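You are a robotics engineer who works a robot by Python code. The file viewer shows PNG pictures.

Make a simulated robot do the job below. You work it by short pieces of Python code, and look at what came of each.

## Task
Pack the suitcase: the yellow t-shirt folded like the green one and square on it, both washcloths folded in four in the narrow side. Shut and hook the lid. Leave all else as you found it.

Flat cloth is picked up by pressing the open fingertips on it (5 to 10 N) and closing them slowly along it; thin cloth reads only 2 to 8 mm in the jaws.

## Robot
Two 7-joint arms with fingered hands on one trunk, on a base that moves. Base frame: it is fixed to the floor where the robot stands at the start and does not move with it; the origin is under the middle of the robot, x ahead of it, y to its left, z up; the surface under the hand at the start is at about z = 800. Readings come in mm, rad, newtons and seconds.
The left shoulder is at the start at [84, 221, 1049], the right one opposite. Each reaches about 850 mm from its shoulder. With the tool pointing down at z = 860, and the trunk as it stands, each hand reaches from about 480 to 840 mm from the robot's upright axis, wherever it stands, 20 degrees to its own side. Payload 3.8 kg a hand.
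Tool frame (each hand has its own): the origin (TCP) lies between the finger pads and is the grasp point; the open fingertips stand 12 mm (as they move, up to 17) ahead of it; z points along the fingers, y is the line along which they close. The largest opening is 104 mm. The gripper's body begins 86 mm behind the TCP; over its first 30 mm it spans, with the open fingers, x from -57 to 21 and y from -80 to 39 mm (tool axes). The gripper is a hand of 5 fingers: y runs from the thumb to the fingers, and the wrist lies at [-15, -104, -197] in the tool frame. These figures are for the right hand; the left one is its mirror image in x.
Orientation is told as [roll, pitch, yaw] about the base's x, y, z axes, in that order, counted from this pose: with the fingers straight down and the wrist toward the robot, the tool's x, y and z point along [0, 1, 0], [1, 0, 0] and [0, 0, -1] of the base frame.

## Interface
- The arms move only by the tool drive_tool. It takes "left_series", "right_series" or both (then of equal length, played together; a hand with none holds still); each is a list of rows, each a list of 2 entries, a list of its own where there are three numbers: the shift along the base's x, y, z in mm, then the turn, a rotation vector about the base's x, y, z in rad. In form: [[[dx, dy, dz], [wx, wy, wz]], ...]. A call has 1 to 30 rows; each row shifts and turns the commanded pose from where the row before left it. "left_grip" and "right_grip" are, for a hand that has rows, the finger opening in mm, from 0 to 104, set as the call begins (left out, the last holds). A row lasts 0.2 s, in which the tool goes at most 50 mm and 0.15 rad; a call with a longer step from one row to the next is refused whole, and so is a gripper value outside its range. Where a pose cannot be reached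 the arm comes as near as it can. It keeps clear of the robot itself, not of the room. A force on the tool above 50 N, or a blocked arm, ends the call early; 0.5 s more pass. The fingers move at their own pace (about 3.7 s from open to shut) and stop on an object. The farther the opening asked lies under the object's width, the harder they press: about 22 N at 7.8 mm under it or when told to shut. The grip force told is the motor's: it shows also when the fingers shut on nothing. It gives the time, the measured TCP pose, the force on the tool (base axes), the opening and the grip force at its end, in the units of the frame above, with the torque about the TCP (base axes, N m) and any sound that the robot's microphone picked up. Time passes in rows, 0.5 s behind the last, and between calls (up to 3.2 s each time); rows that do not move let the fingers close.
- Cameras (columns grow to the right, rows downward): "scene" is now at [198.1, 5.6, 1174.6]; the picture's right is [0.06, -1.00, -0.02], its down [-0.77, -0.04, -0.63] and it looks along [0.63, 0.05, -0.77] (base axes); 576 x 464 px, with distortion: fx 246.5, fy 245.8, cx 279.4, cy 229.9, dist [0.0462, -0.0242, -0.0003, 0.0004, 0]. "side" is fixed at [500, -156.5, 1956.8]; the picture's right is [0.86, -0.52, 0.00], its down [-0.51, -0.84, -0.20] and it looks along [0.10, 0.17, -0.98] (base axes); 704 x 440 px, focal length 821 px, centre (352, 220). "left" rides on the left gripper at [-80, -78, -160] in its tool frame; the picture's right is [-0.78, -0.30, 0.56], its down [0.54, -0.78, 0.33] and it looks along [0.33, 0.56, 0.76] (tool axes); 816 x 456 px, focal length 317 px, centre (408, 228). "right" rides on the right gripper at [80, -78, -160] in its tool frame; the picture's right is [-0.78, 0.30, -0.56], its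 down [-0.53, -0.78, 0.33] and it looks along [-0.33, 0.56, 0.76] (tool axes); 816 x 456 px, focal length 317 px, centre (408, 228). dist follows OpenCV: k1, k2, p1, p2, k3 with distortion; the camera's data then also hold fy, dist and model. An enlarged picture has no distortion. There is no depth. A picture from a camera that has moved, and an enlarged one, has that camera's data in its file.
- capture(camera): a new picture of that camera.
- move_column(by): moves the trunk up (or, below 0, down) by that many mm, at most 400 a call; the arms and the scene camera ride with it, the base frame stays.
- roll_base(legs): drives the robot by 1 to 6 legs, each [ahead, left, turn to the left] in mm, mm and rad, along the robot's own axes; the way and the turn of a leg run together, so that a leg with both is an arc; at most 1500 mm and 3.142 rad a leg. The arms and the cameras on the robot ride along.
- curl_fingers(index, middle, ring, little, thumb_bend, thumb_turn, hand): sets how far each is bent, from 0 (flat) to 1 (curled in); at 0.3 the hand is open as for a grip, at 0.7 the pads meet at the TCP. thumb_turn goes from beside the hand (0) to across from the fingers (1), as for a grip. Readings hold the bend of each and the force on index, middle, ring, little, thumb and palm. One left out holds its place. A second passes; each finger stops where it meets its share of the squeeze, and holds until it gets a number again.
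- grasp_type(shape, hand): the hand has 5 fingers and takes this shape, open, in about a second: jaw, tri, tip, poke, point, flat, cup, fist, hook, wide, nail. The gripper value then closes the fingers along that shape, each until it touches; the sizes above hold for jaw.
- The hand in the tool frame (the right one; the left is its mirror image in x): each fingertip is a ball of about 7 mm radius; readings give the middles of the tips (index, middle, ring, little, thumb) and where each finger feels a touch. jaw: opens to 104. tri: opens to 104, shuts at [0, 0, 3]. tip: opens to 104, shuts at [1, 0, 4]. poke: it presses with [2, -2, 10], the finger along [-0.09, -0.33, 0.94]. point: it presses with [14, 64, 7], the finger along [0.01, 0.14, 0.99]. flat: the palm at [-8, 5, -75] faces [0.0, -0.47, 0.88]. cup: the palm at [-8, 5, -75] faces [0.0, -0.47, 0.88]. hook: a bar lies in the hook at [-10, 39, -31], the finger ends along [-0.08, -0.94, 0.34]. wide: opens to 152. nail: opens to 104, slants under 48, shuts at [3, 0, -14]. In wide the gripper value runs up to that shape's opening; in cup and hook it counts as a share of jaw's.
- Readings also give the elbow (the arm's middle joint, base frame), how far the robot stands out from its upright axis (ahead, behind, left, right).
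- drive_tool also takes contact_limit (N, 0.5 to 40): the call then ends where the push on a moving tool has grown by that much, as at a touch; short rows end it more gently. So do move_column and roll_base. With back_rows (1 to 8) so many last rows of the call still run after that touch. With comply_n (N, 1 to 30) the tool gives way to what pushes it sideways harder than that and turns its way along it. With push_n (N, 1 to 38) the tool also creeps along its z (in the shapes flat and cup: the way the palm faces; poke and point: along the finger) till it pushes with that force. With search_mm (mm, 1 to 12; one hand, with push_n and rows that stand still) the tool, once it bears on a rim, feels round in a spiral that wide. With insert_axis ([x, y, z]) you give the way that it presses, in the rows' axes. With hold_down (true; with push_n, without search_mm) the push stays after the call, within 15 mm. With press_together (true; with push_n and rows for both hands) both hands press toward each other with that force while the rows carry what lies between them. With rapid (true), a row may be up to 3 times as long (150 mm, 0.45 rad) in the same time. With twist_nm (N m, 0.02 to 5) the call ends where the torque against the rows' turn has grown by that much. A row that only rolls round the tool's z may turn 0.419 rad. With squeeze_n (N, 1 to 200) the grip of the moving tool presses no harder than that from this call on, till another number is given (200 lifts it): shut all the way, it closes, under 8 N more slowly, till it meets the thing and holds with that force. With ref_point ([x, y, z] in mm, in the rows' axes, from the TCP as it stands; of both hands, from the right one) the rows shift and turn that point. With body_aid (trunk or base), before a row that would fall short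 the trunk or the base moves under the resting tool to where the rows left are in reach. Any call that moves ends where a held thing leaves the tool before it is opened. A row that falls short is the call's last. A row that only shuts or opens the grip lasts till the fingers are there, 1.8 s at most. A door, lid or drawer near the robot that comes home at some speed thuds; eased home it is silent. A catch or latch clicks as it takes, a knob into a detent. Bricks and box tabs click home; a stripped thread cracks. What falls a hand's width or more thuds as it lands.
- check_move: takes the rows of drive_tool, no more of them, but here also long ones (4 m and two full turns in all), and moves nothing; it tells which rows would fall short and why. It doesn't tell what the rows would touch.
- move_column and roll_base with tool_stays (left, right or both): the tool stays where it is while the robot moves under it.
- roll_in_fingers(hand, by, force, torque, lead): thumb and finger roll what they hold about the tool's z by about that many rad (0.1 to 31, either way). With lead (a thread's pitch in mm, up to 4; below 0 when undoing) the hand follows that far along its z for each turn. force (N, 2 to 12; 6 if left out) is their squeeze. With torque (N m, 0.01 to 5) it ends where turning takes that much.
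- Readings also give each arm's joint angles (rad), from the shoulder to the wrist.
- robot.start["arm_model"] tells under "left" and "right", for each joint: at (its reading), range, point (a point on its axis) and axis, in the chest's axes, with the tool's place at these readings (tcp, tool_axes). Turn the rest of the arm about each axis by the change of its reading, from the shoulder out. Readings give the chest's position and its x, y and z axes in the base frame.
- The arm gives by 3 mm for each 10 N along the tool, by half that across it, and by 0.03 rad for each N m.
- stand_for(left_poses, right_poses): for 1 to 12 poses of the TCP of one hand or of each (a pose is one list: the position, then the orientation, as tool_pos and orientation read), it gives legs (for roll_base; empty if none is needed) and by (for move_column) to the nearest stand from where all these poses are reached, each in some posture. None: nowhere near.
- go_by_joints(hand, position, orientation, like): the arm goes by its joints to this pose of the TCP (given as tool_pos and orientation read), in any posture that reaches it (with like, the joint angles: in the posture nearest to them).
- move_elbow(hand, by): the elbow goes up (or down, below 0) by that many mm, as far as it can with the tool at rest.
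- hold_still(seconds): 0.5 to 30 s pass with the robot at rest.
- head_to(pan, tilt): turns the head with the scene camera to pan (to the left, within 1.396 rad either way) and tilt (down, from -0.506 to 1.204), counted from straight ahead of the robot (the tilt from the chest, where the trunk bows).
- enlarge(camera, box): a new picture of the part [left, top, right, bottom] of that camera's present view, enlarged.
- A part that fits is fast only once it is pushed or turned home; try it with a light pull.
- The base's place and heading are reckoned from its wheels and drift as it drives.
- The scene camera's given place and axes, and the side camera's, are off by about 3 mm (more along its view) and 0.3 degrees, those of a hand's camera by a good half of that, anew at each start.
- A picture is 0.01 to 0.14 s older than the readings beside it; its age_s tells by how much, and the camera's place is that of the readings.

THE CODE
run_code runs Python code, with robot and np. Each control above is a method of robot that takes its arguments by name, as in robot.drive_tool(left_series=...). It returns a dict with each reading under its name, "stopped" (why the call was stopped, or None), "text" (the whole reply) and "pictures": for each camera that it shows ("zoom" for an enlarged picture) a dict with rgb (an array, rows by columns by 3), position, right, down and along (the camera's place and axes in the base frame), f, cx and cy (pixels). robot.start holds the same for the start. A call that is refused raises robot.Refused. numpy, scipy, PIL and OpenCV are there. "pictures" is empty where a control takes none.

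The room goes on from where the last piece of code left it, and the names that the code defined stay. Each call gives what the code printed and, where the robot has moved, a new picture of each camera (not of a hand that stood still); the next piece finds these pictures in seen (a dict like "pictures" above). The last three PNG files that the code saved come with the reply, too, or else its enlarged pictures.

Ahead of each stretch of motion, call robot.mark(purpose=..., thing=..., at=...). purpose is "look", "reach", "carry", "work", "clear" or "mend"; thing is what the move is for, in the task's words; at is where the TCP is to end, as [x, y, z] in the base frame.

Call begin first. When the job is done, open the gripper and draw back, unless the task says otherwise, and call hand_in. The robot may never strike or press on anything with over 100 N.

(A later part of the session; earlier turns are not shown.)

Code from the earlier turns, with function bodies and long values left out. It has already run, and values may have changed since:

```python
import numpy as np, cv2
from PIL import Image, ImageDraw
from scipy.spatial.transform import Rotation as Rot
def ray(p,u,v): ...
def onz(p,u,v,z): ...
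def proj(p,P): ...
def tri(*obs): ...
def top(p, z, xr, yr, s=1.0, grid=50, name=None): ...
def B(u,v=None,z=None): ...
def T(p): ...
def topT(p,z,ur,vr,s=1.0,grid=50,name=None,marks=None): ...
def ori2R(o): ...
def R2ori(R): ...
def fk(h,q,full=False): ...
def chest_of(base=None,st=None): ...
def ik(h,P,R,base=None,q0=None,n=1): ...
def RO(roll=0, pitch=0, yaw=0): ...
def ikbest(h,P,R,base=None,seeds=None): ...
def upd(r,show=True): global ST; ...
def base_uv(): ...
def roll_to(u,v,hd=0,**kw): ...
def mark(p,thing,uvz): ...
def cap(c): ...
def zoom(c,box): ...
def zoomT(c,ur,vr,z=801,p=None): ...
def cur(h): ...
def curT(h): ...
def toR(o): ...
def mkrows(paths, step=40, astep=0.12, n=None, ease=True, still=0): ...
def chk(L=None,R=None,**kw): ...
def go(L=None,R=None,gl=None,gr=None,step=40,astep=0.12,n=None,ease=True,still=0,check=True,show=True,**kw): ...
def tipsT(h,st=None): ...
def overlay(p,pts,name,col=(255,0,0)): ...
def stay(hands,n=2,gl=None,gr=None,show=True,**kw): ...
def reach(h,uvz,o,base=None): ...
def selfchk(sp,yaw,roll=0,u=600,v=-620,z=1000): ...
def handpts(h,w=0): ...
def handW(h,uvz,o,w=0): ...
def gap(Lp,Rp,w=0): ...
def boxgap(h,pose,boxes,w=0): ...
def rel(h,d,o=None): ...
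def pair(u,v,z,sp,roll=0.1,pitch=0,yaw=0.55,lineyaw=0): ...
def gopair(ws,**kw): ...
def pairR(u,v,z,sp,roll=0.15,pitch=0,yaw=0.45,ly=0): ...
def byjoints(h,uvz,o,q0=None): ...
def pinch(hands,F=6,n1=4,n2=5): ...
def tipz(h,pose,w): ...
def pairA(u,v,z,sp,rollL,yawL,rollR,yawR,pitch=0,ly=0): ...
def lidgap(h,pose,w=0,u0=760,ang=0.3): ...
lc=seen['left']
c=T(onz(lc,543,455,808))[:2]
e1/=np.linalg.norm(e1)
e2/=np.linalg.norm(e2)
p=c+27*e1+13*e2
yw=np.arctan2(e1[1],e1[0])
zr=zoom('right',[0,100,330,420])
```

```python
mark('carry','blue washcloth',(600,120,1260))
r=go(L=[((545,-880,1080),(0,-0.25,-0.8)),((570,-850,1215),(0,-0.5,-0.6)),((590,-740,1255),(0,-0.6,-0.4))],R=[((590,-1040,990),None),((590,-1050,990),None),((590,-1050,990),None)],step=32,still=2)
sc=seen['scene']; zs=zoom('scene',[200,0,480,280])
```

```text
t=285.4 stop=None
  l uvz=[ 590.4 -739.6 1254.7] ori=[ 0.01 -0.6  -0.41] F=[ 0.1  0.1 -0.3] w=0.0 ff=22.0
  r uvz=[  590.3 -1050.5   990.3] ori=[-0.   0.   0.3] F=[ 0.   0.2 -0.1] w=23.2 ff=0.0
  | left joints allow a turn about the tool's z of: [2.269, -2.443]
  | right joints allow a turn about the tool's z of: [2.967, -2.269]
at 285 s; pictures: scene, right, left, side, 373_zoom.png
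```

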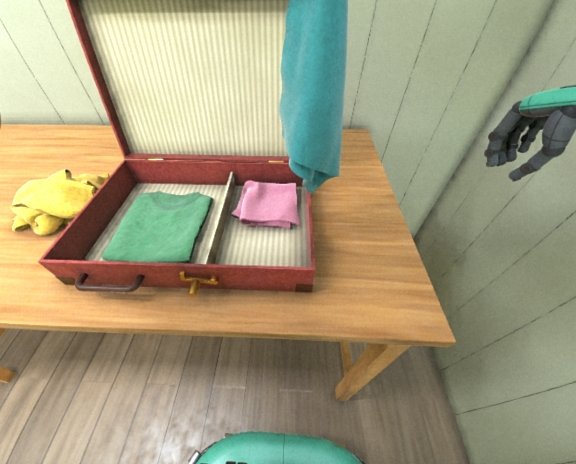

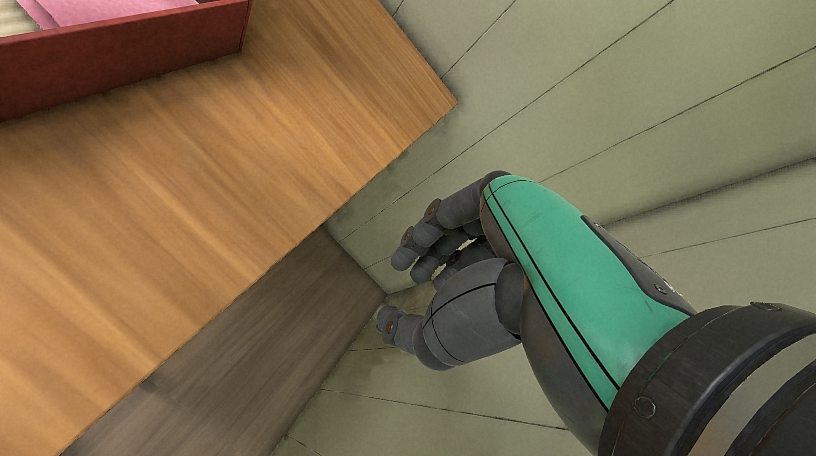

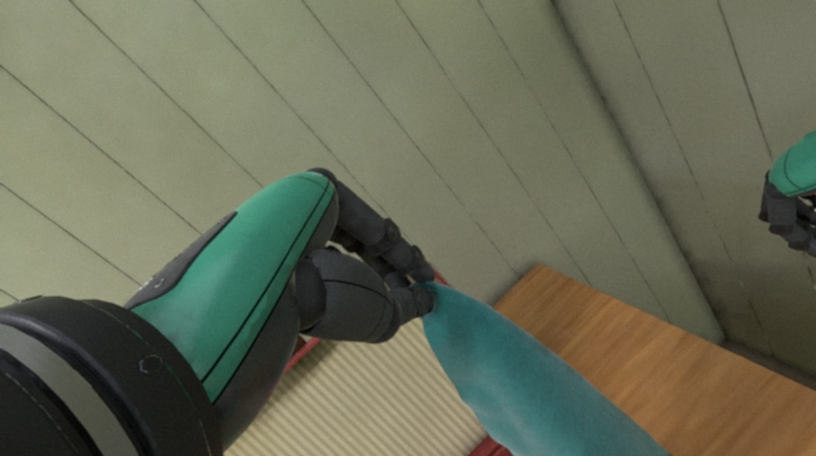

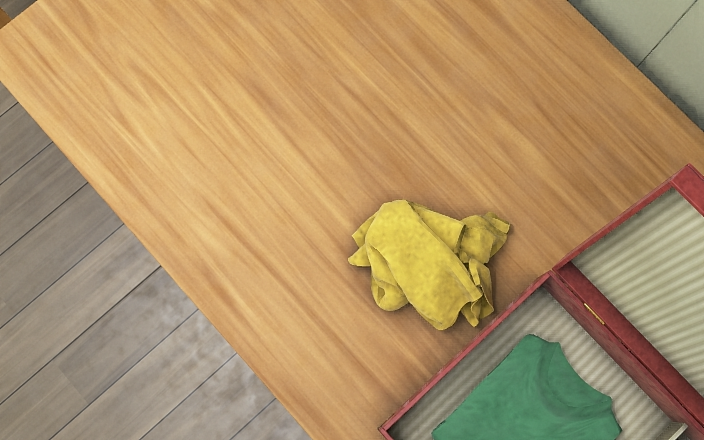

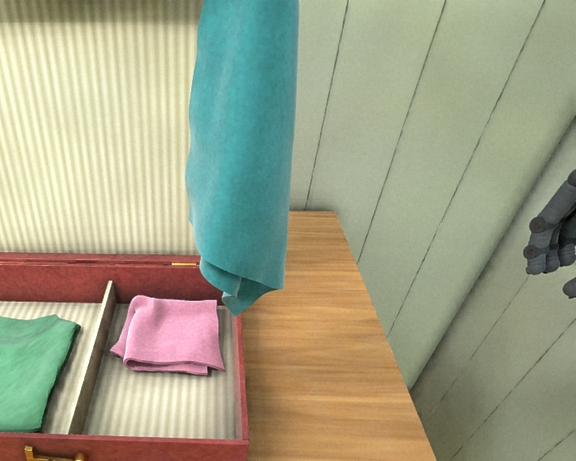

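```python
r=roll_to(58,120)
zs=zoom('scene',[230,0,400,220]); zr=zoom('right',[0,0,300,200])
```

```text
t=293.3 stop=None
  l uvz=[ 589.1  104.3 1254.6] ori=[ 0.01 -0.6  -0.39] F=[ 0.1 -0.  -0.6] w=0.0 ff=22.4
  r uvz=[ 594.3 -205.6  989.8] ori=[-0.    0.    0.32] F=[-0.3  0.3  0. ] w=23.2 ff=0.2
base (array([ 50.8, 109.6]), 0.014)
at 293 s; pictures: scene, right, left, side, 376_zoom.png, 377_zoom.png
```

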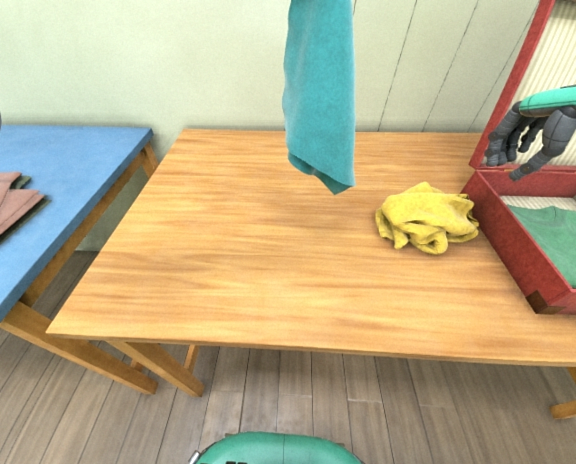

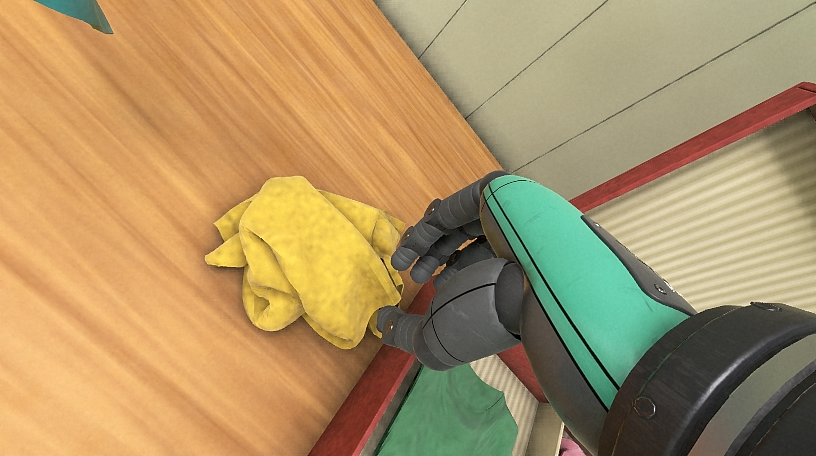

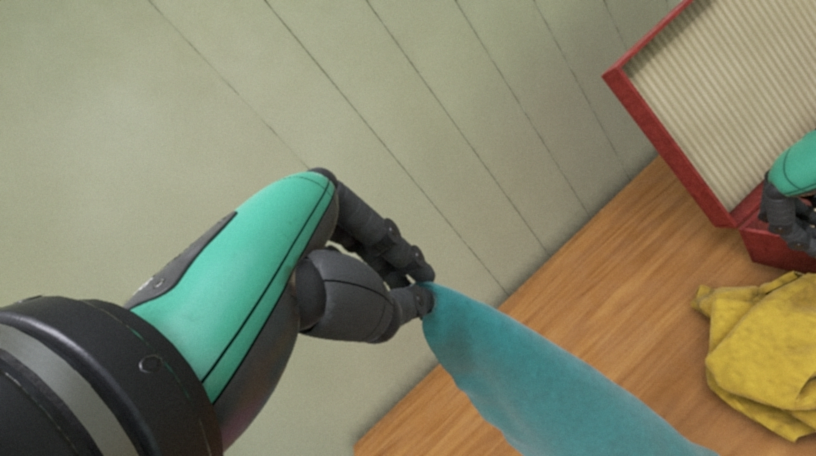

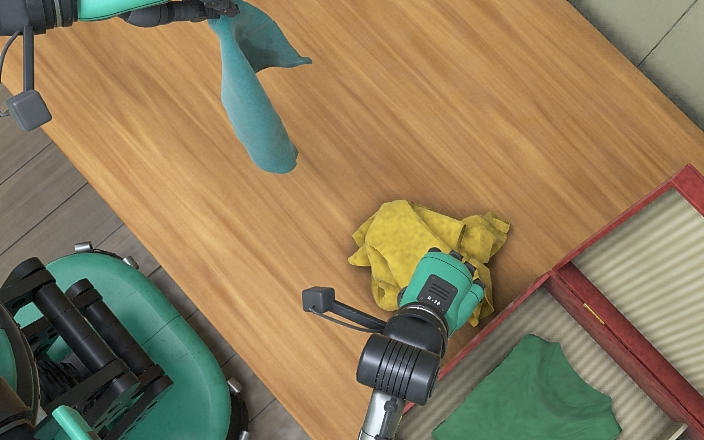

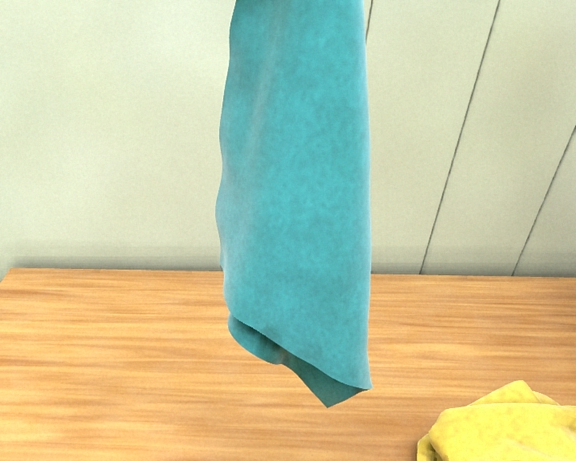

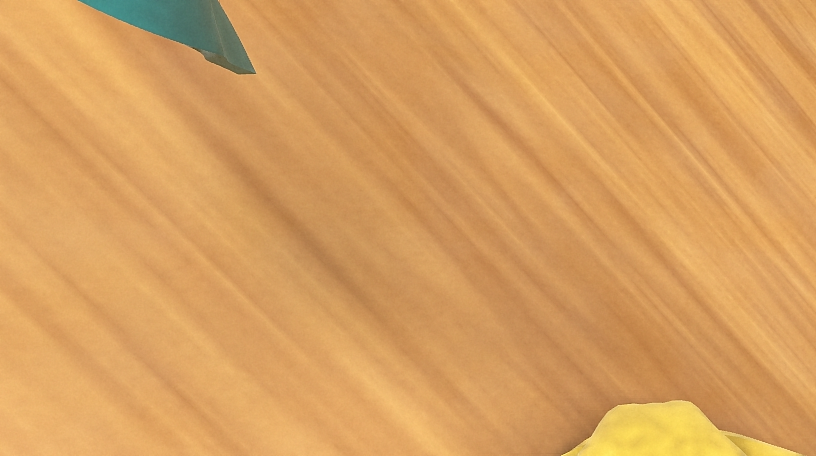

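```python
mark('work','blue washcloth',(600,350,850))
r=go(L=[((595,70,1150),(0,-0.45,-0.4)),((595,120,1070),(0,-0.35,-0.45)),((595,230,950),(0,-0.15,-0.5)),((595,350,855),(0,0,-0.6))],R=[((594,-200,990),None),((594,-170,985),None),((600,-100,970),None),((620,-10,940),None)],step=32,gr=30)
sc=seen['scene']; zs=zoomT('scene',(450,800),(-20,400)); topT(zs,804,(430,800),(-40,400),2,name='a.png');
```

```text
t=297.6 stop=None
  l uvz=[594.6 351.3 854.9] ori=[ 0.   0.  -0.6] F=[ 0.2  0.2 -0.2] w=0.0 ff=21.6
  r uvz=[619.4  -8.6 940.3] ori=[-0.01  0.    0.32] F=[-0.2  0.4 -0.1] w=30.2 ff=0.0
  | left joints allow a turn about the tool's z of: [2.967, -2.967]
  | right joints allow a turn about the tool's z of: [2.793, -2.443]
at 298 s; pictures: scene, right, left, side, a.png
```

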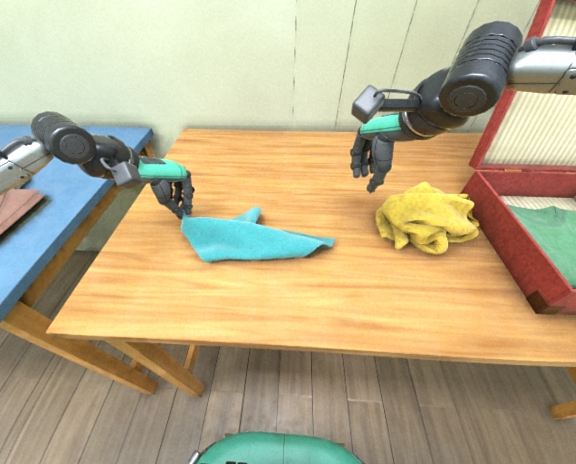

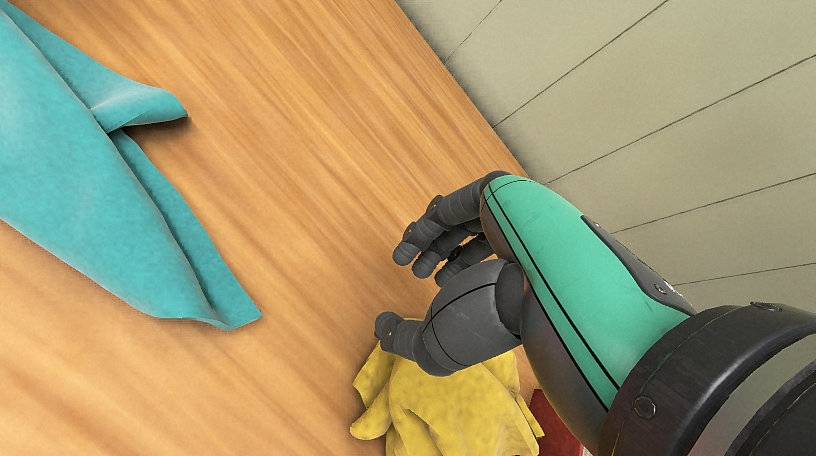

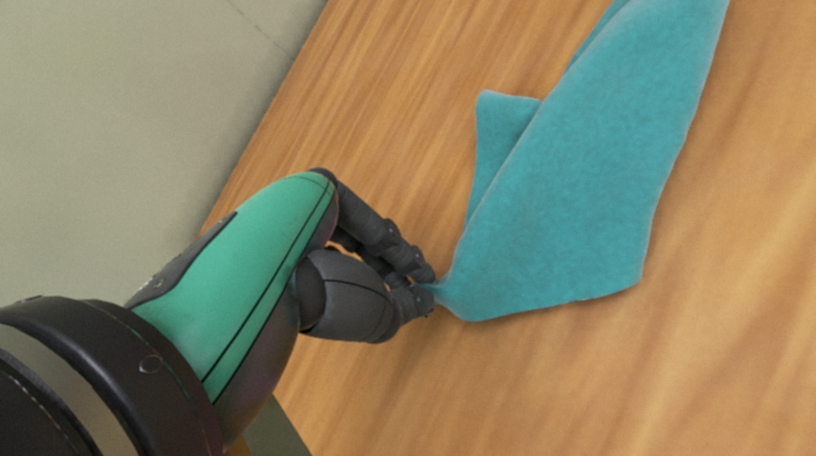

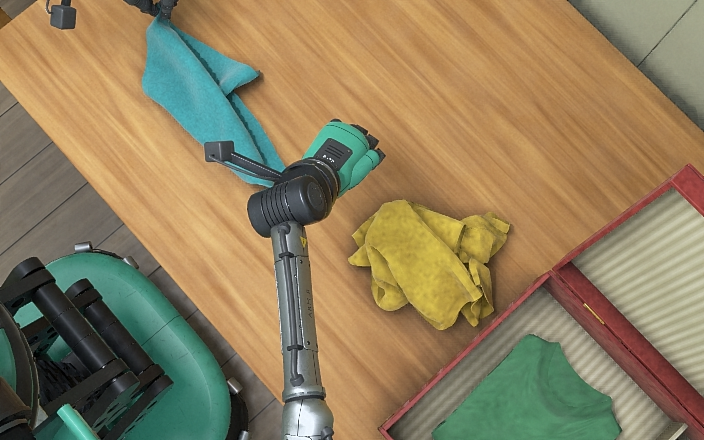

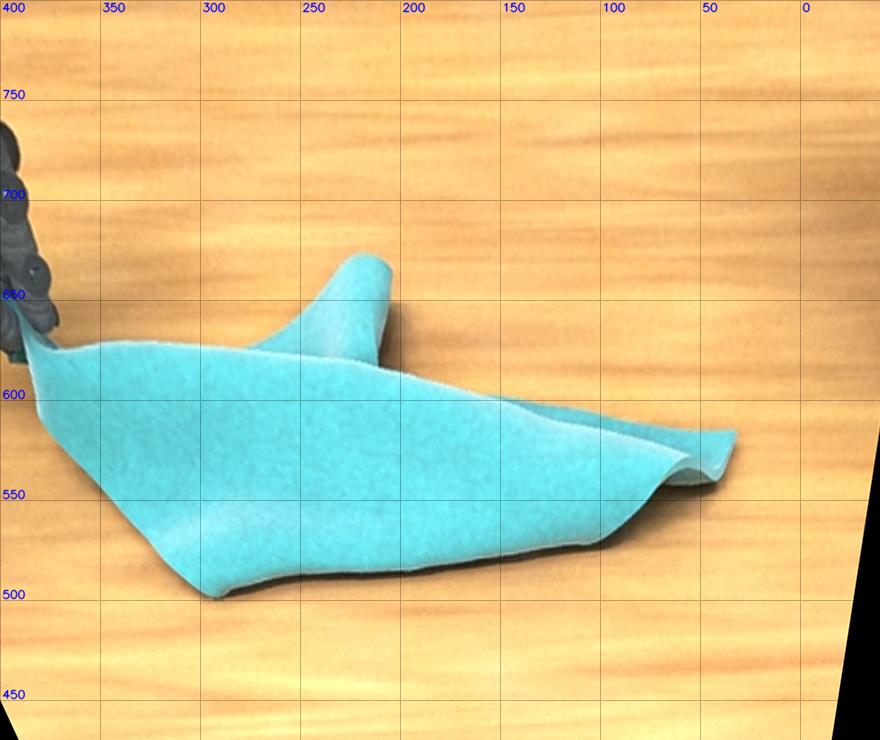

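```python
z1=zoom('right',[40,50,290,345]); z2=zoom('side',[130,0,310,200]); z3=zoom('scene',[175,195,345,275])
```

```text
at 298 s; pictures: 384_zoom.png, 385_zoom.png, 386_zoom.png
```

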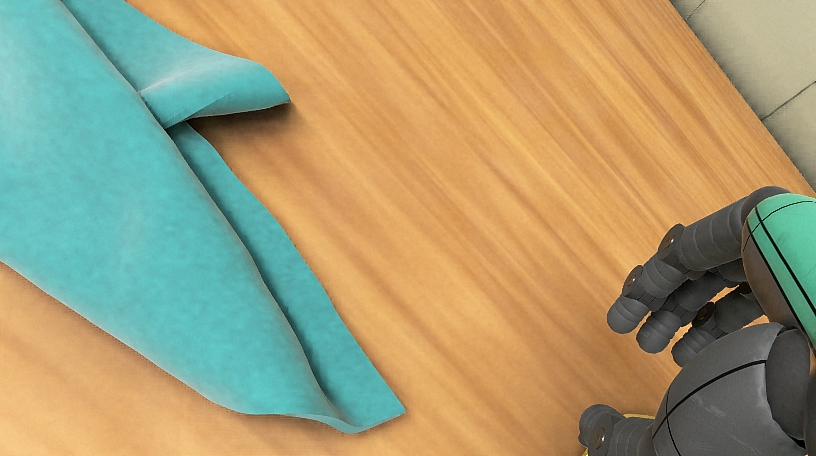

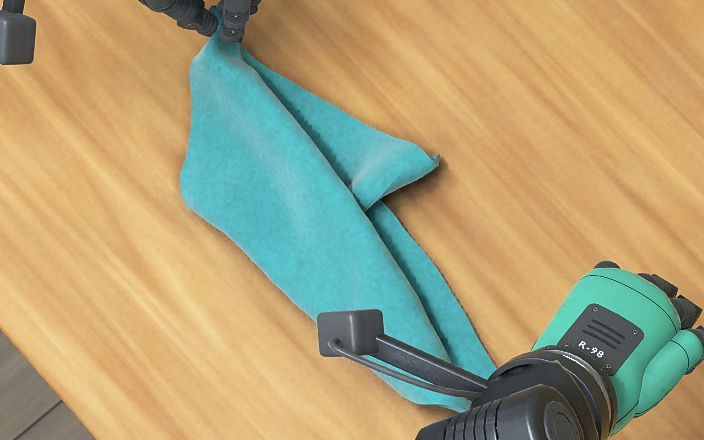

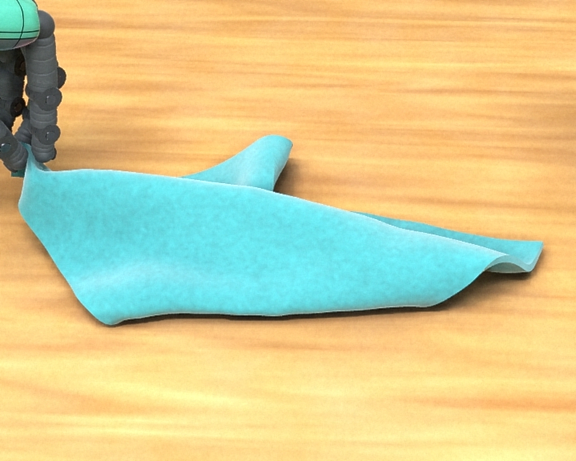

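```python
r=go(L=[((585,430,840),(0,0,-0.6)),((570,505,835),(0,0,-0.6))],R=[((620,25,935),None),((620,60,930),None)],step=22)
zs=zoomT('scene',(450,800),(100,520)); topT(zs,804,(430,800),(80,540),2,name='a.png');
```

```text
t=300.0 stop=None
  l uvz=[570.2 505.7 835.3] ori=[ 0.   0.  -0.6] F=[ 0.2 -0.1  0.3] w=0.0 ff=21.6
  r uvz=[621.   59.7 929.6] ori=[-0.    0.    0.31] F=[-0.1  0.2 -0.3] w=30.2 ff=0.2
  | left joints allow a turn about the tool's z of: [2.443, -3.316]
  | right joints allow a turn about the tool's z of: [2.618, -2.443]
at 300 s; pictures: scene, right, left, side, a.png
```

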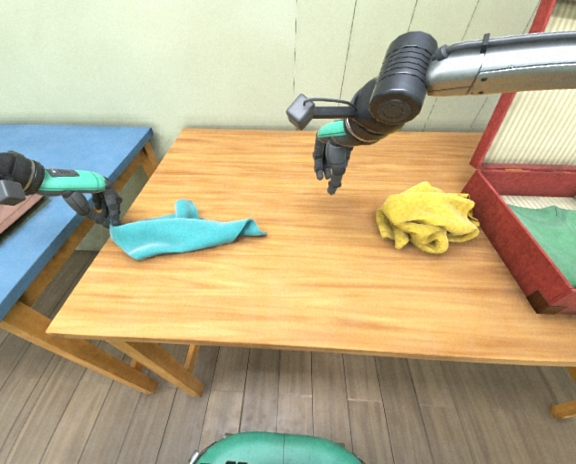

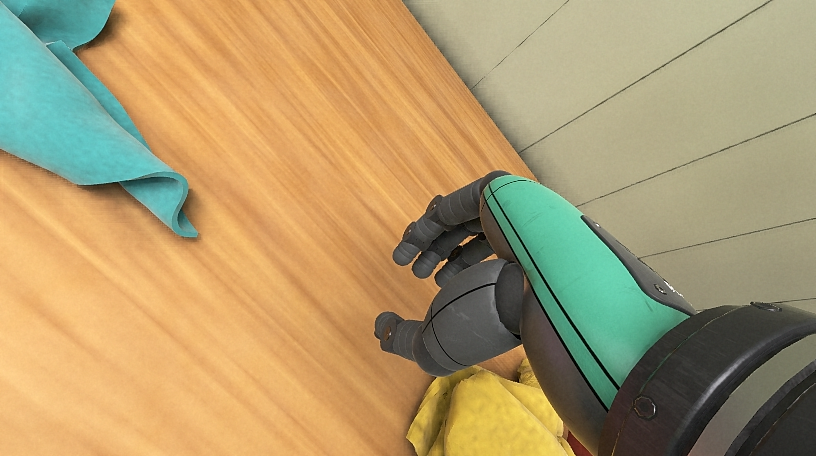

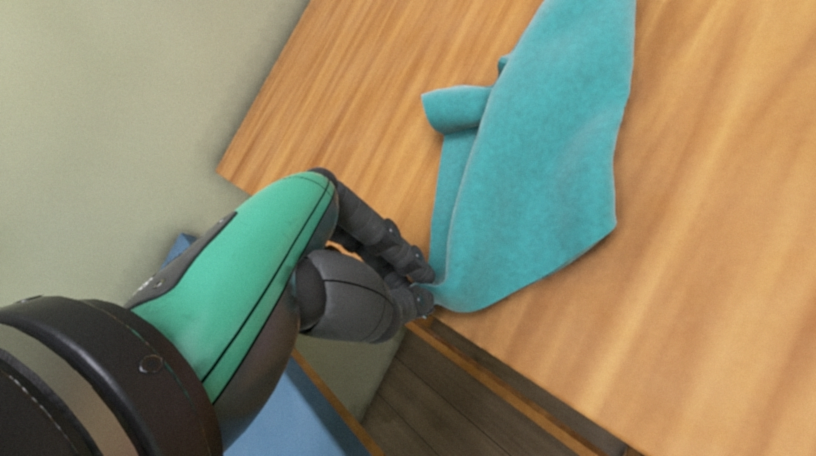

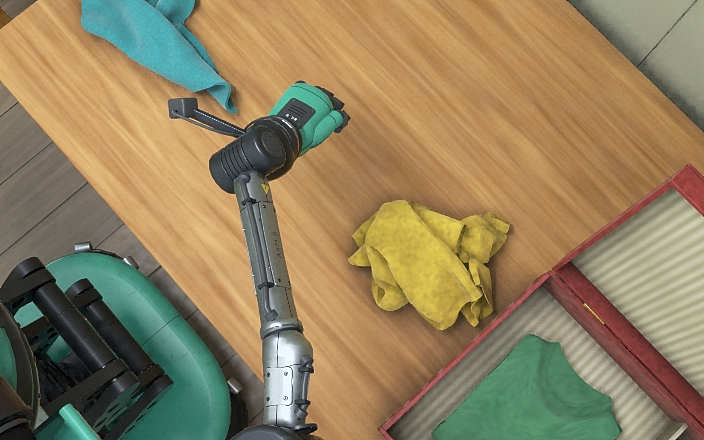

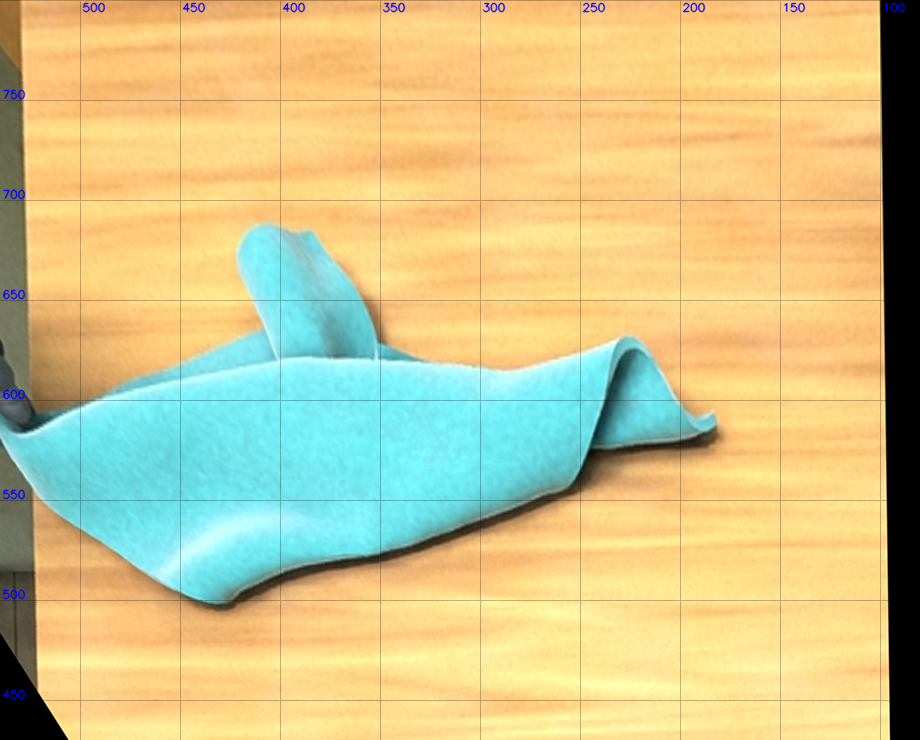

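```python
mark('mend','blue washcloth',(600,220,1255))
Lw=[((580,420,960),(0,-0.15,-0.6)),((590,300,1150),(0,-0.4,-0.6)),((600,220,1255),(0,-0.6,-0.6))]
Rw=[((615,20,960),(0.35,0,0.2)),((605,-20,1000),(0.75,0,0.1)),((600,-30,1030),(1.1,0,0))]
chk(L=Lw,R=Rw,step=35)
r=go(L=Lw,R=Rw,step=35,gr=60,still=4)
```

```text
rows 16 every row is in reach
t=304.1 stop=None
  l uvz=[ 600.1  219.6 1255. ] ori=[-0.   -0.61 -0.6 ] F=[ 0.2  0.2 -0.3] w=0.0 ff=22.1
  r uvz=[ 600.5  -30.7 1030.7] ori=[1.1 0.  0. ] F=[-0.3  0.9  0.5] w=58.9 ff=0.1
  | left joints allow a turn about the tool's z of: [1.92, -3.142]
  | right joints allow a turn about the tool's z of: [2.793, 0.0]
at 304 s; pictures: scene, right, left, side
```

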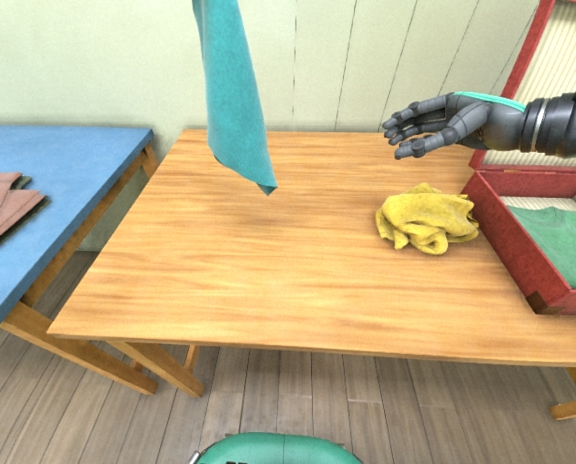

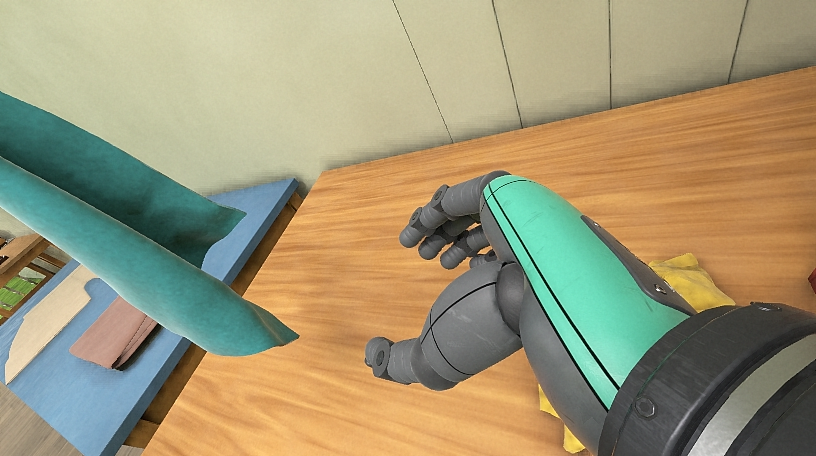

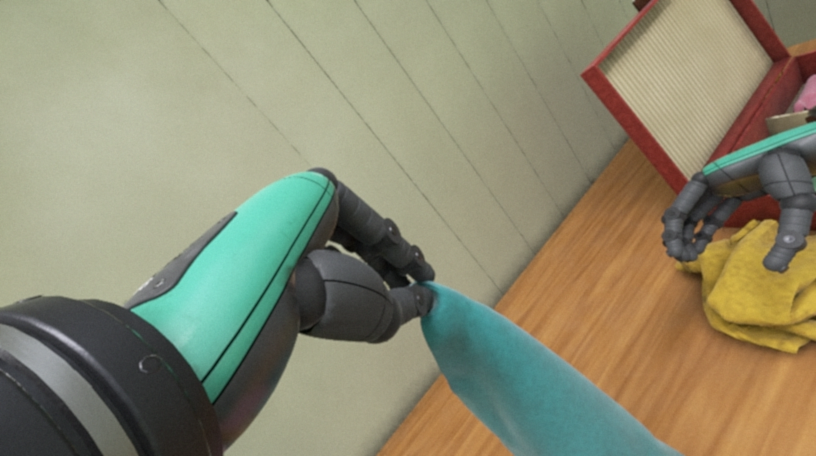

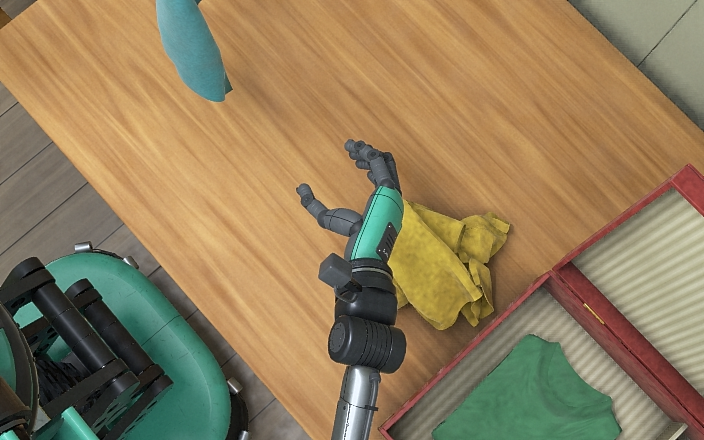

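```python
def rotz(h,a): return Rot.from_euler('z',a).as_matrix()@cur(h)[1]
r=go(L=[((560,225,1255),(0,-0.45,-2.1))],astep=0.11,still=6)
rc=cap('right'); sc=cap('scene'); sd=cap('side')
Image.fromarray(rc['rgb']).save('a.png')
```

```text
t=311.8 stop=None
  l uvz=[ 562.2  225.3 1254.9] ori=[ 0.01 -0.46 -2.02] F=[ 0.1  0.4 -0.2] w=0.0 ff=22.8
  r uvz=[ 599.8  -30.4 1030.2] ori=[1.1 0.  0. ] F=[-0.5  0.8  0.5] w=58.9 ff=0.1
  | left joints allow a turn about the tool's z of: [0.0, -3.142]
at 312 s; pictures: scene, left, side, a.png
```

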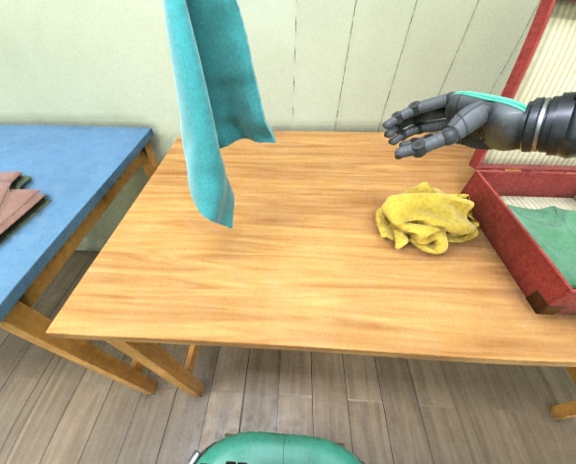

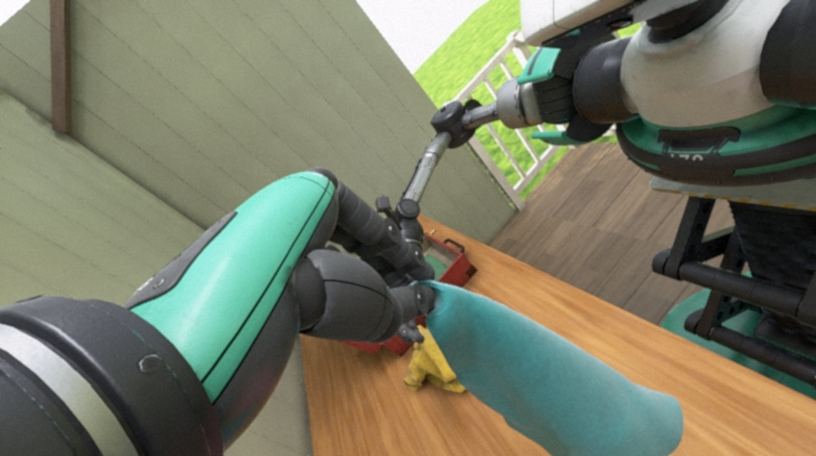

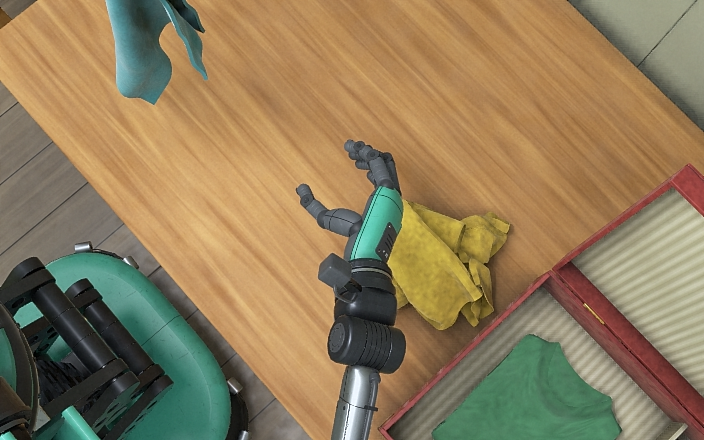

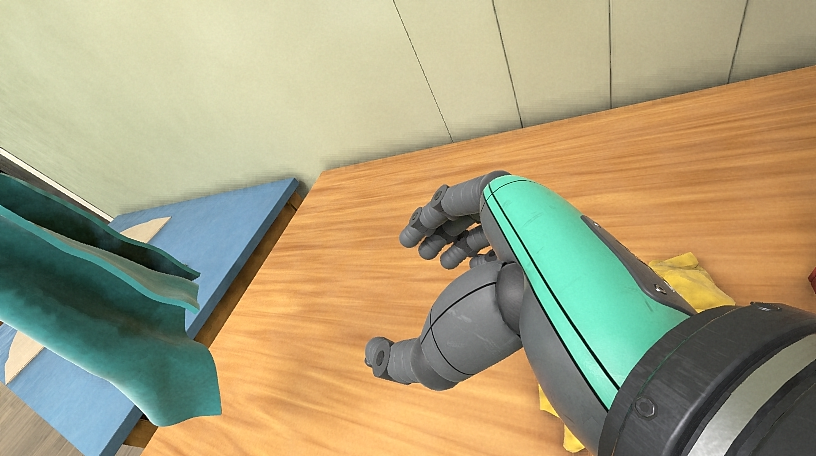

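```python
rc=cap('right'); sc=cap('scene'); sd=cap('side')
zr=zoom('right',[60,200,260,340]); zs=zoom('scene',[200,60,300,160]); zd=zoom('side',[140,0,240,100])
for i,z in enumerate((zr,zs,zd)): Image.fromarray(z['rgb']).save('abc'[i]+'.png')
X,e=tri((sc,276,142),(rc,199,309)); print(T(X),e); X,e=tri((sd,207,80),(rc,199,309)); print(T(X),e); X,e=tri((sd,205,31),(rc,200,275)); print(T(X),e)
```

```text
[ 564.55884263  153.92518704 1036.7       ] [1.1, 1.1]
[ 567.00948962  131.37647689 1048.5       ] [5.3, 5.3]
[ 602.89830374  184.429215   1041.5       ] [8.2, 8.2]
at 315 s; pictures: a.png, b.png, c.png
```

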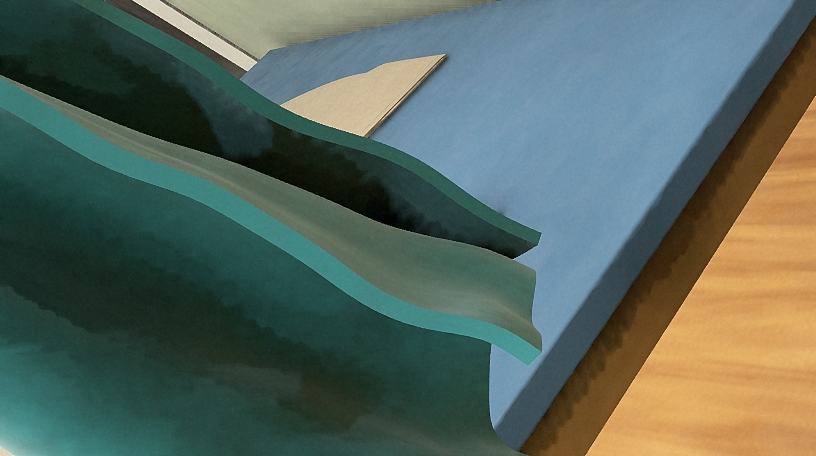

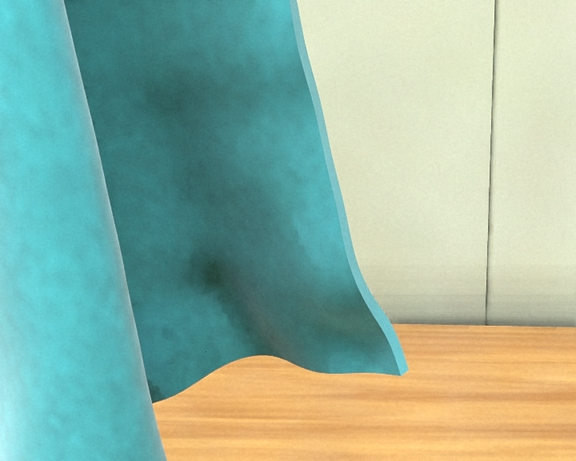

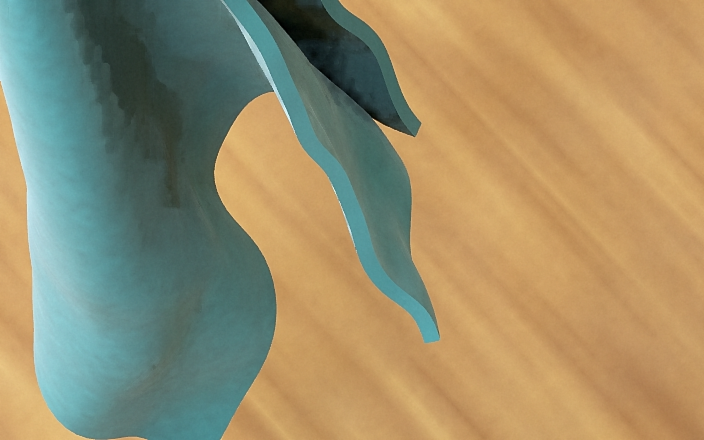

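```python
X,e=tri((zs,404,374),(zr,537,358)); c=T(X); print(c,e)
X,e=tri((zs,348,250),(zr,385,305)); print(T(X),e)
X,e=tri((zs,267,356),(zr,534,272)); print(T(X),e)
mark('reach','blue washcloth',c+[3,20,14])
r=go(R=[((575,60,1075),None),(tuple(c+[2,-20,30]),None),(tuple(c+[3,20,15]),None)],gr=40,step=24,still=2)
zr=zoom('right',[280,170,520,400])
```

```text
[ 564.70227164  155.22111455 1036.1       ] [0.1, 0.1]
[ 562.37891761  169.29847319 1071.4       ] [3.1, 3.1]
[ 591.27782946  204.23488534 1028.        ] [1.3, 1.3]
t=317.6 stop=None
  l uvz=[ 562.2  225.4 1255. ] ori=[ 0.01 -0.46 -2.02] F=[ 0.1  0.1 -0.3] w=0.0 ff=21.6
  r uvz=[ 567.7  175.7 1051.6] ori=[ 1.1 -0.   0. ] F=[-0.6  0.6  0.7] w=40.0 ff=0.1
  | right joints allow a turn about the tool's z of: [2.443, -6.283]
at 318 s; pictures: scene, right, side, 410_zoom.png
```

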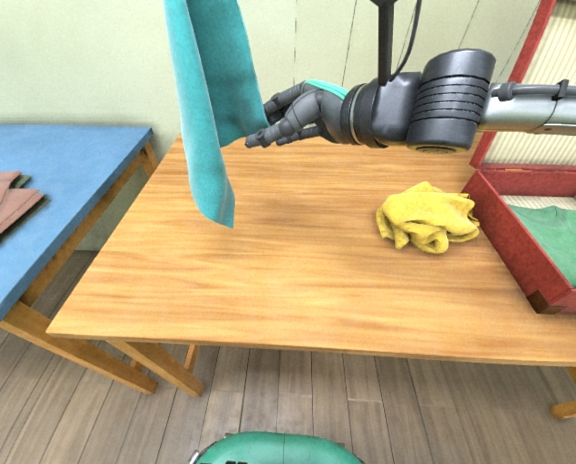

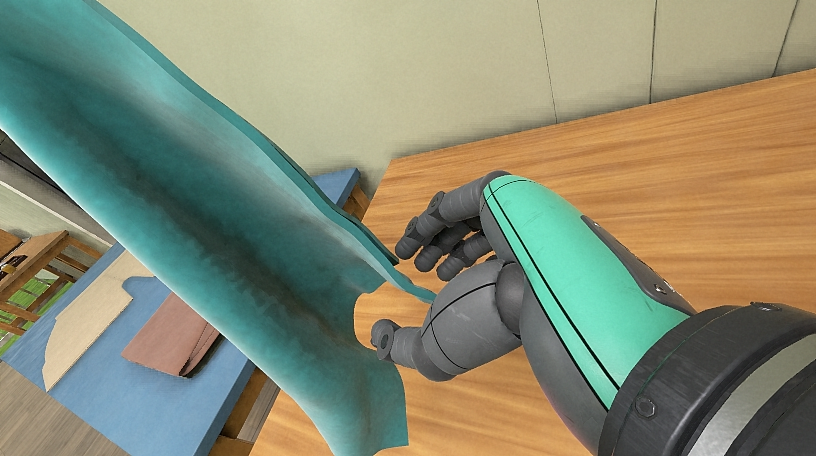

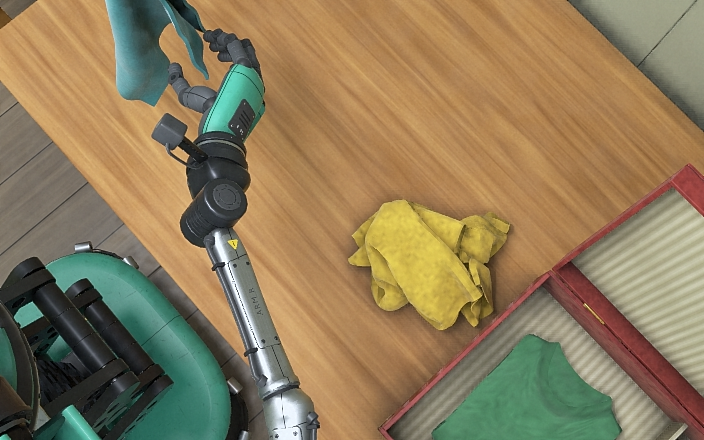

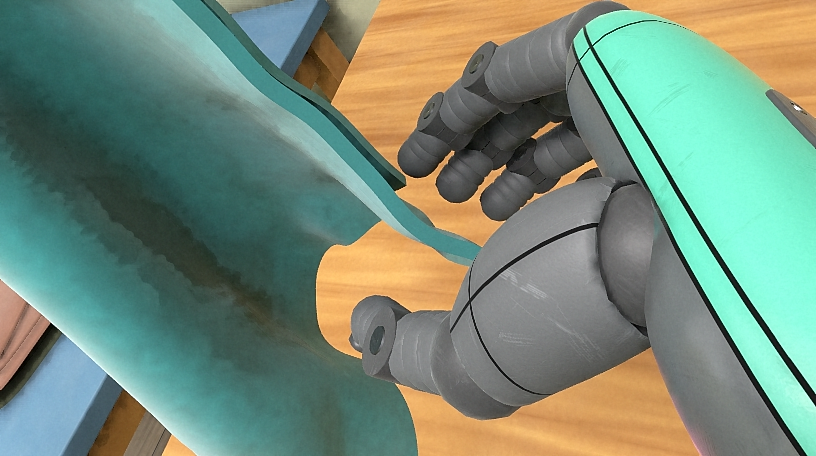

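```python
r=go(R=[rel('right',(1,7,-2))],n=2,ease=False,show=False)
r=stay(['right'],5,gr=0)
mark('work','blue washcloth',(500,60,1085))
Lw=[((555,245,1215),(0,-0.35,-1.7)),((525,262,1130),(0,-0.15,-1.1)),((500,262,1085),(0,0,-0.7))]
Rw=[((560,130,1070),(0.8,0,0.1)),((525,70,1085),(0.3,0,0.2)),((500,55,1085),(0,0,0.25))]
r=go(L=Lw,R=Rw,step=25,astep=0.11,still=3)
```

```text
t=321.5 stop=None
  l uvz=[ 562.3  225.5 1254.8] ori=[ 0.01 -0.46 -2.02] F=[ 0.   0.1 -0.5] w=0.0 ff=22.0
  r uvz=[ 569.1  182.1 1049.1] ori=[ 1.1 -0.   0. ] F=[-0.6  1.   0.7] w=0.0 ff=22.0
  | right joints allow a turn about the tool's z of: [2.443, -6.283]
t=325.0 stop=None
  l uvz=[ 499.2  262.1 1085.1] ori=[ 0.   0.  -0.7] F=[ 0.3 -1.5  0.1] w=0.0 ff=22.3
  r uvz=[ 499.8   56.3 1085.2] ori=[-0.   -0.    0.24] F=[-0.   2.1 -0.3] w=0.0 ff=21.8
  | left joints allow a turn about the tool's z of: [2.443, -3.142]
  | right joints allow a turn about the tool's z of: [2.618, -2.967]
at 325 s; pictures: scene, right, left, side
```

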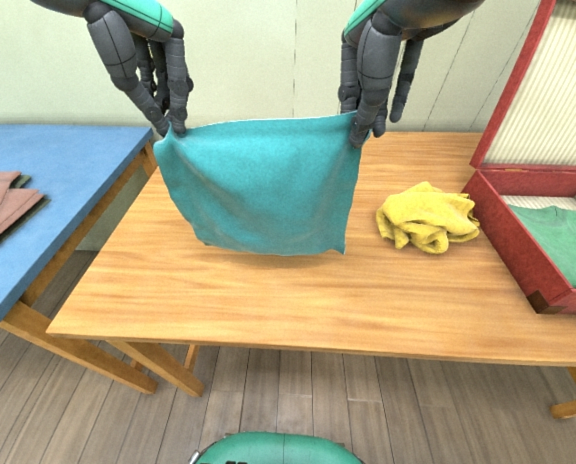

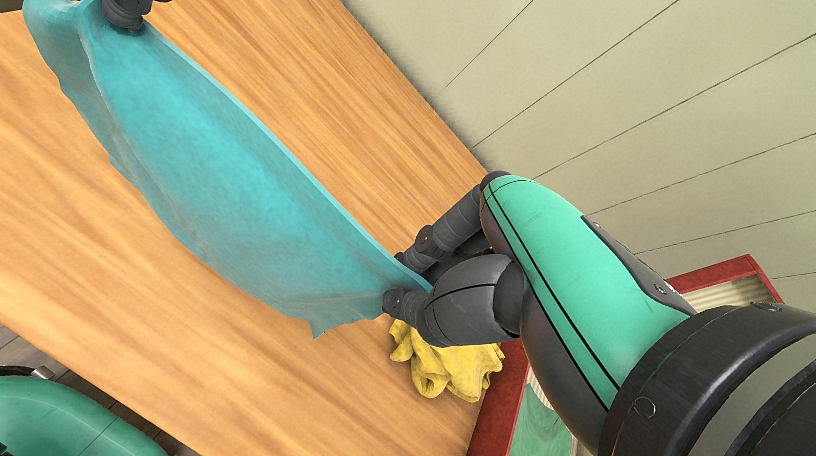

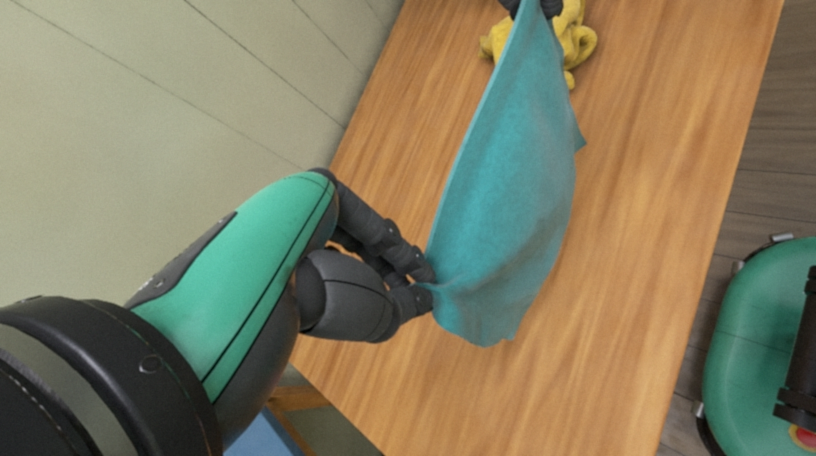

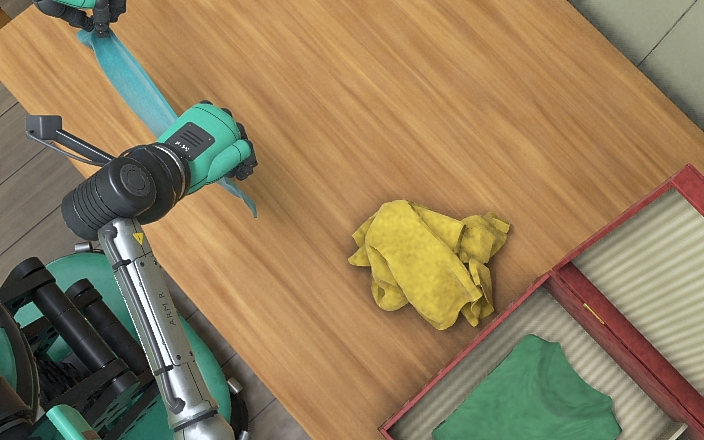

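```python
mark('work','blue washcloth',(505,56,822))
pts=[(680,1085,-0.1),(765,1062,-0.15),(735,1020,-0.15),(635,918,-0.15),(548,840,-0.15),(505,822,-0.15)]
r=go(L=[((u,261,z),(0,p,-0.6)) for u,z,p in pts],R=[((u,56,z),(0,p,0.25)) for u,z,p in pts],step=30)
r=go(L=[((502,262,825),None)],R=[((502,55,825),None)],gl=34,gr=34,n=5,ease=False,show=False)
r=go(L=[((495,266,862),None)],R=[((495,51,862),None)],step=20)
```

```text
t=329.9 stop=None
  l uvz=[505.4 260.7 822.6] ori=[-0.   -0.15 -0.6 ] F=[ 0.6 -1.8  1.5] w=0.0 ff=21.9
  r uvz=[504.6  55.4 821.7] ori=[-0.01 -0.15  0.25] F=[-0.   2.1  0.1] w=0.0 ff=21.8
  | left joints allow a turn about the tool's z of: [3.665, -2.269]
  | right joints allow a turn about the tool's z of: [1.571, -0.873]
t=333.1 stop=None
  l uvz=[494.4 266.1 861.9] ori=[-0.   -0.15 -0.6 ] F=[ 0.7 -0.1 -0.2] w=35.0 ff=0.1
  r uvz=[494.8  51.2 861.7] ori=[-0.   -0.14  0.25] F=[0.1 0.3 0.1] w=34.7 ff=0.0
  | left joints allow a turn about the tool's z of: [3.665, -2.094]
  | right joints allow a turn about the tool's z of: [1.571, -0.873]
at 333 s; pictures: scene, right, left, side
```

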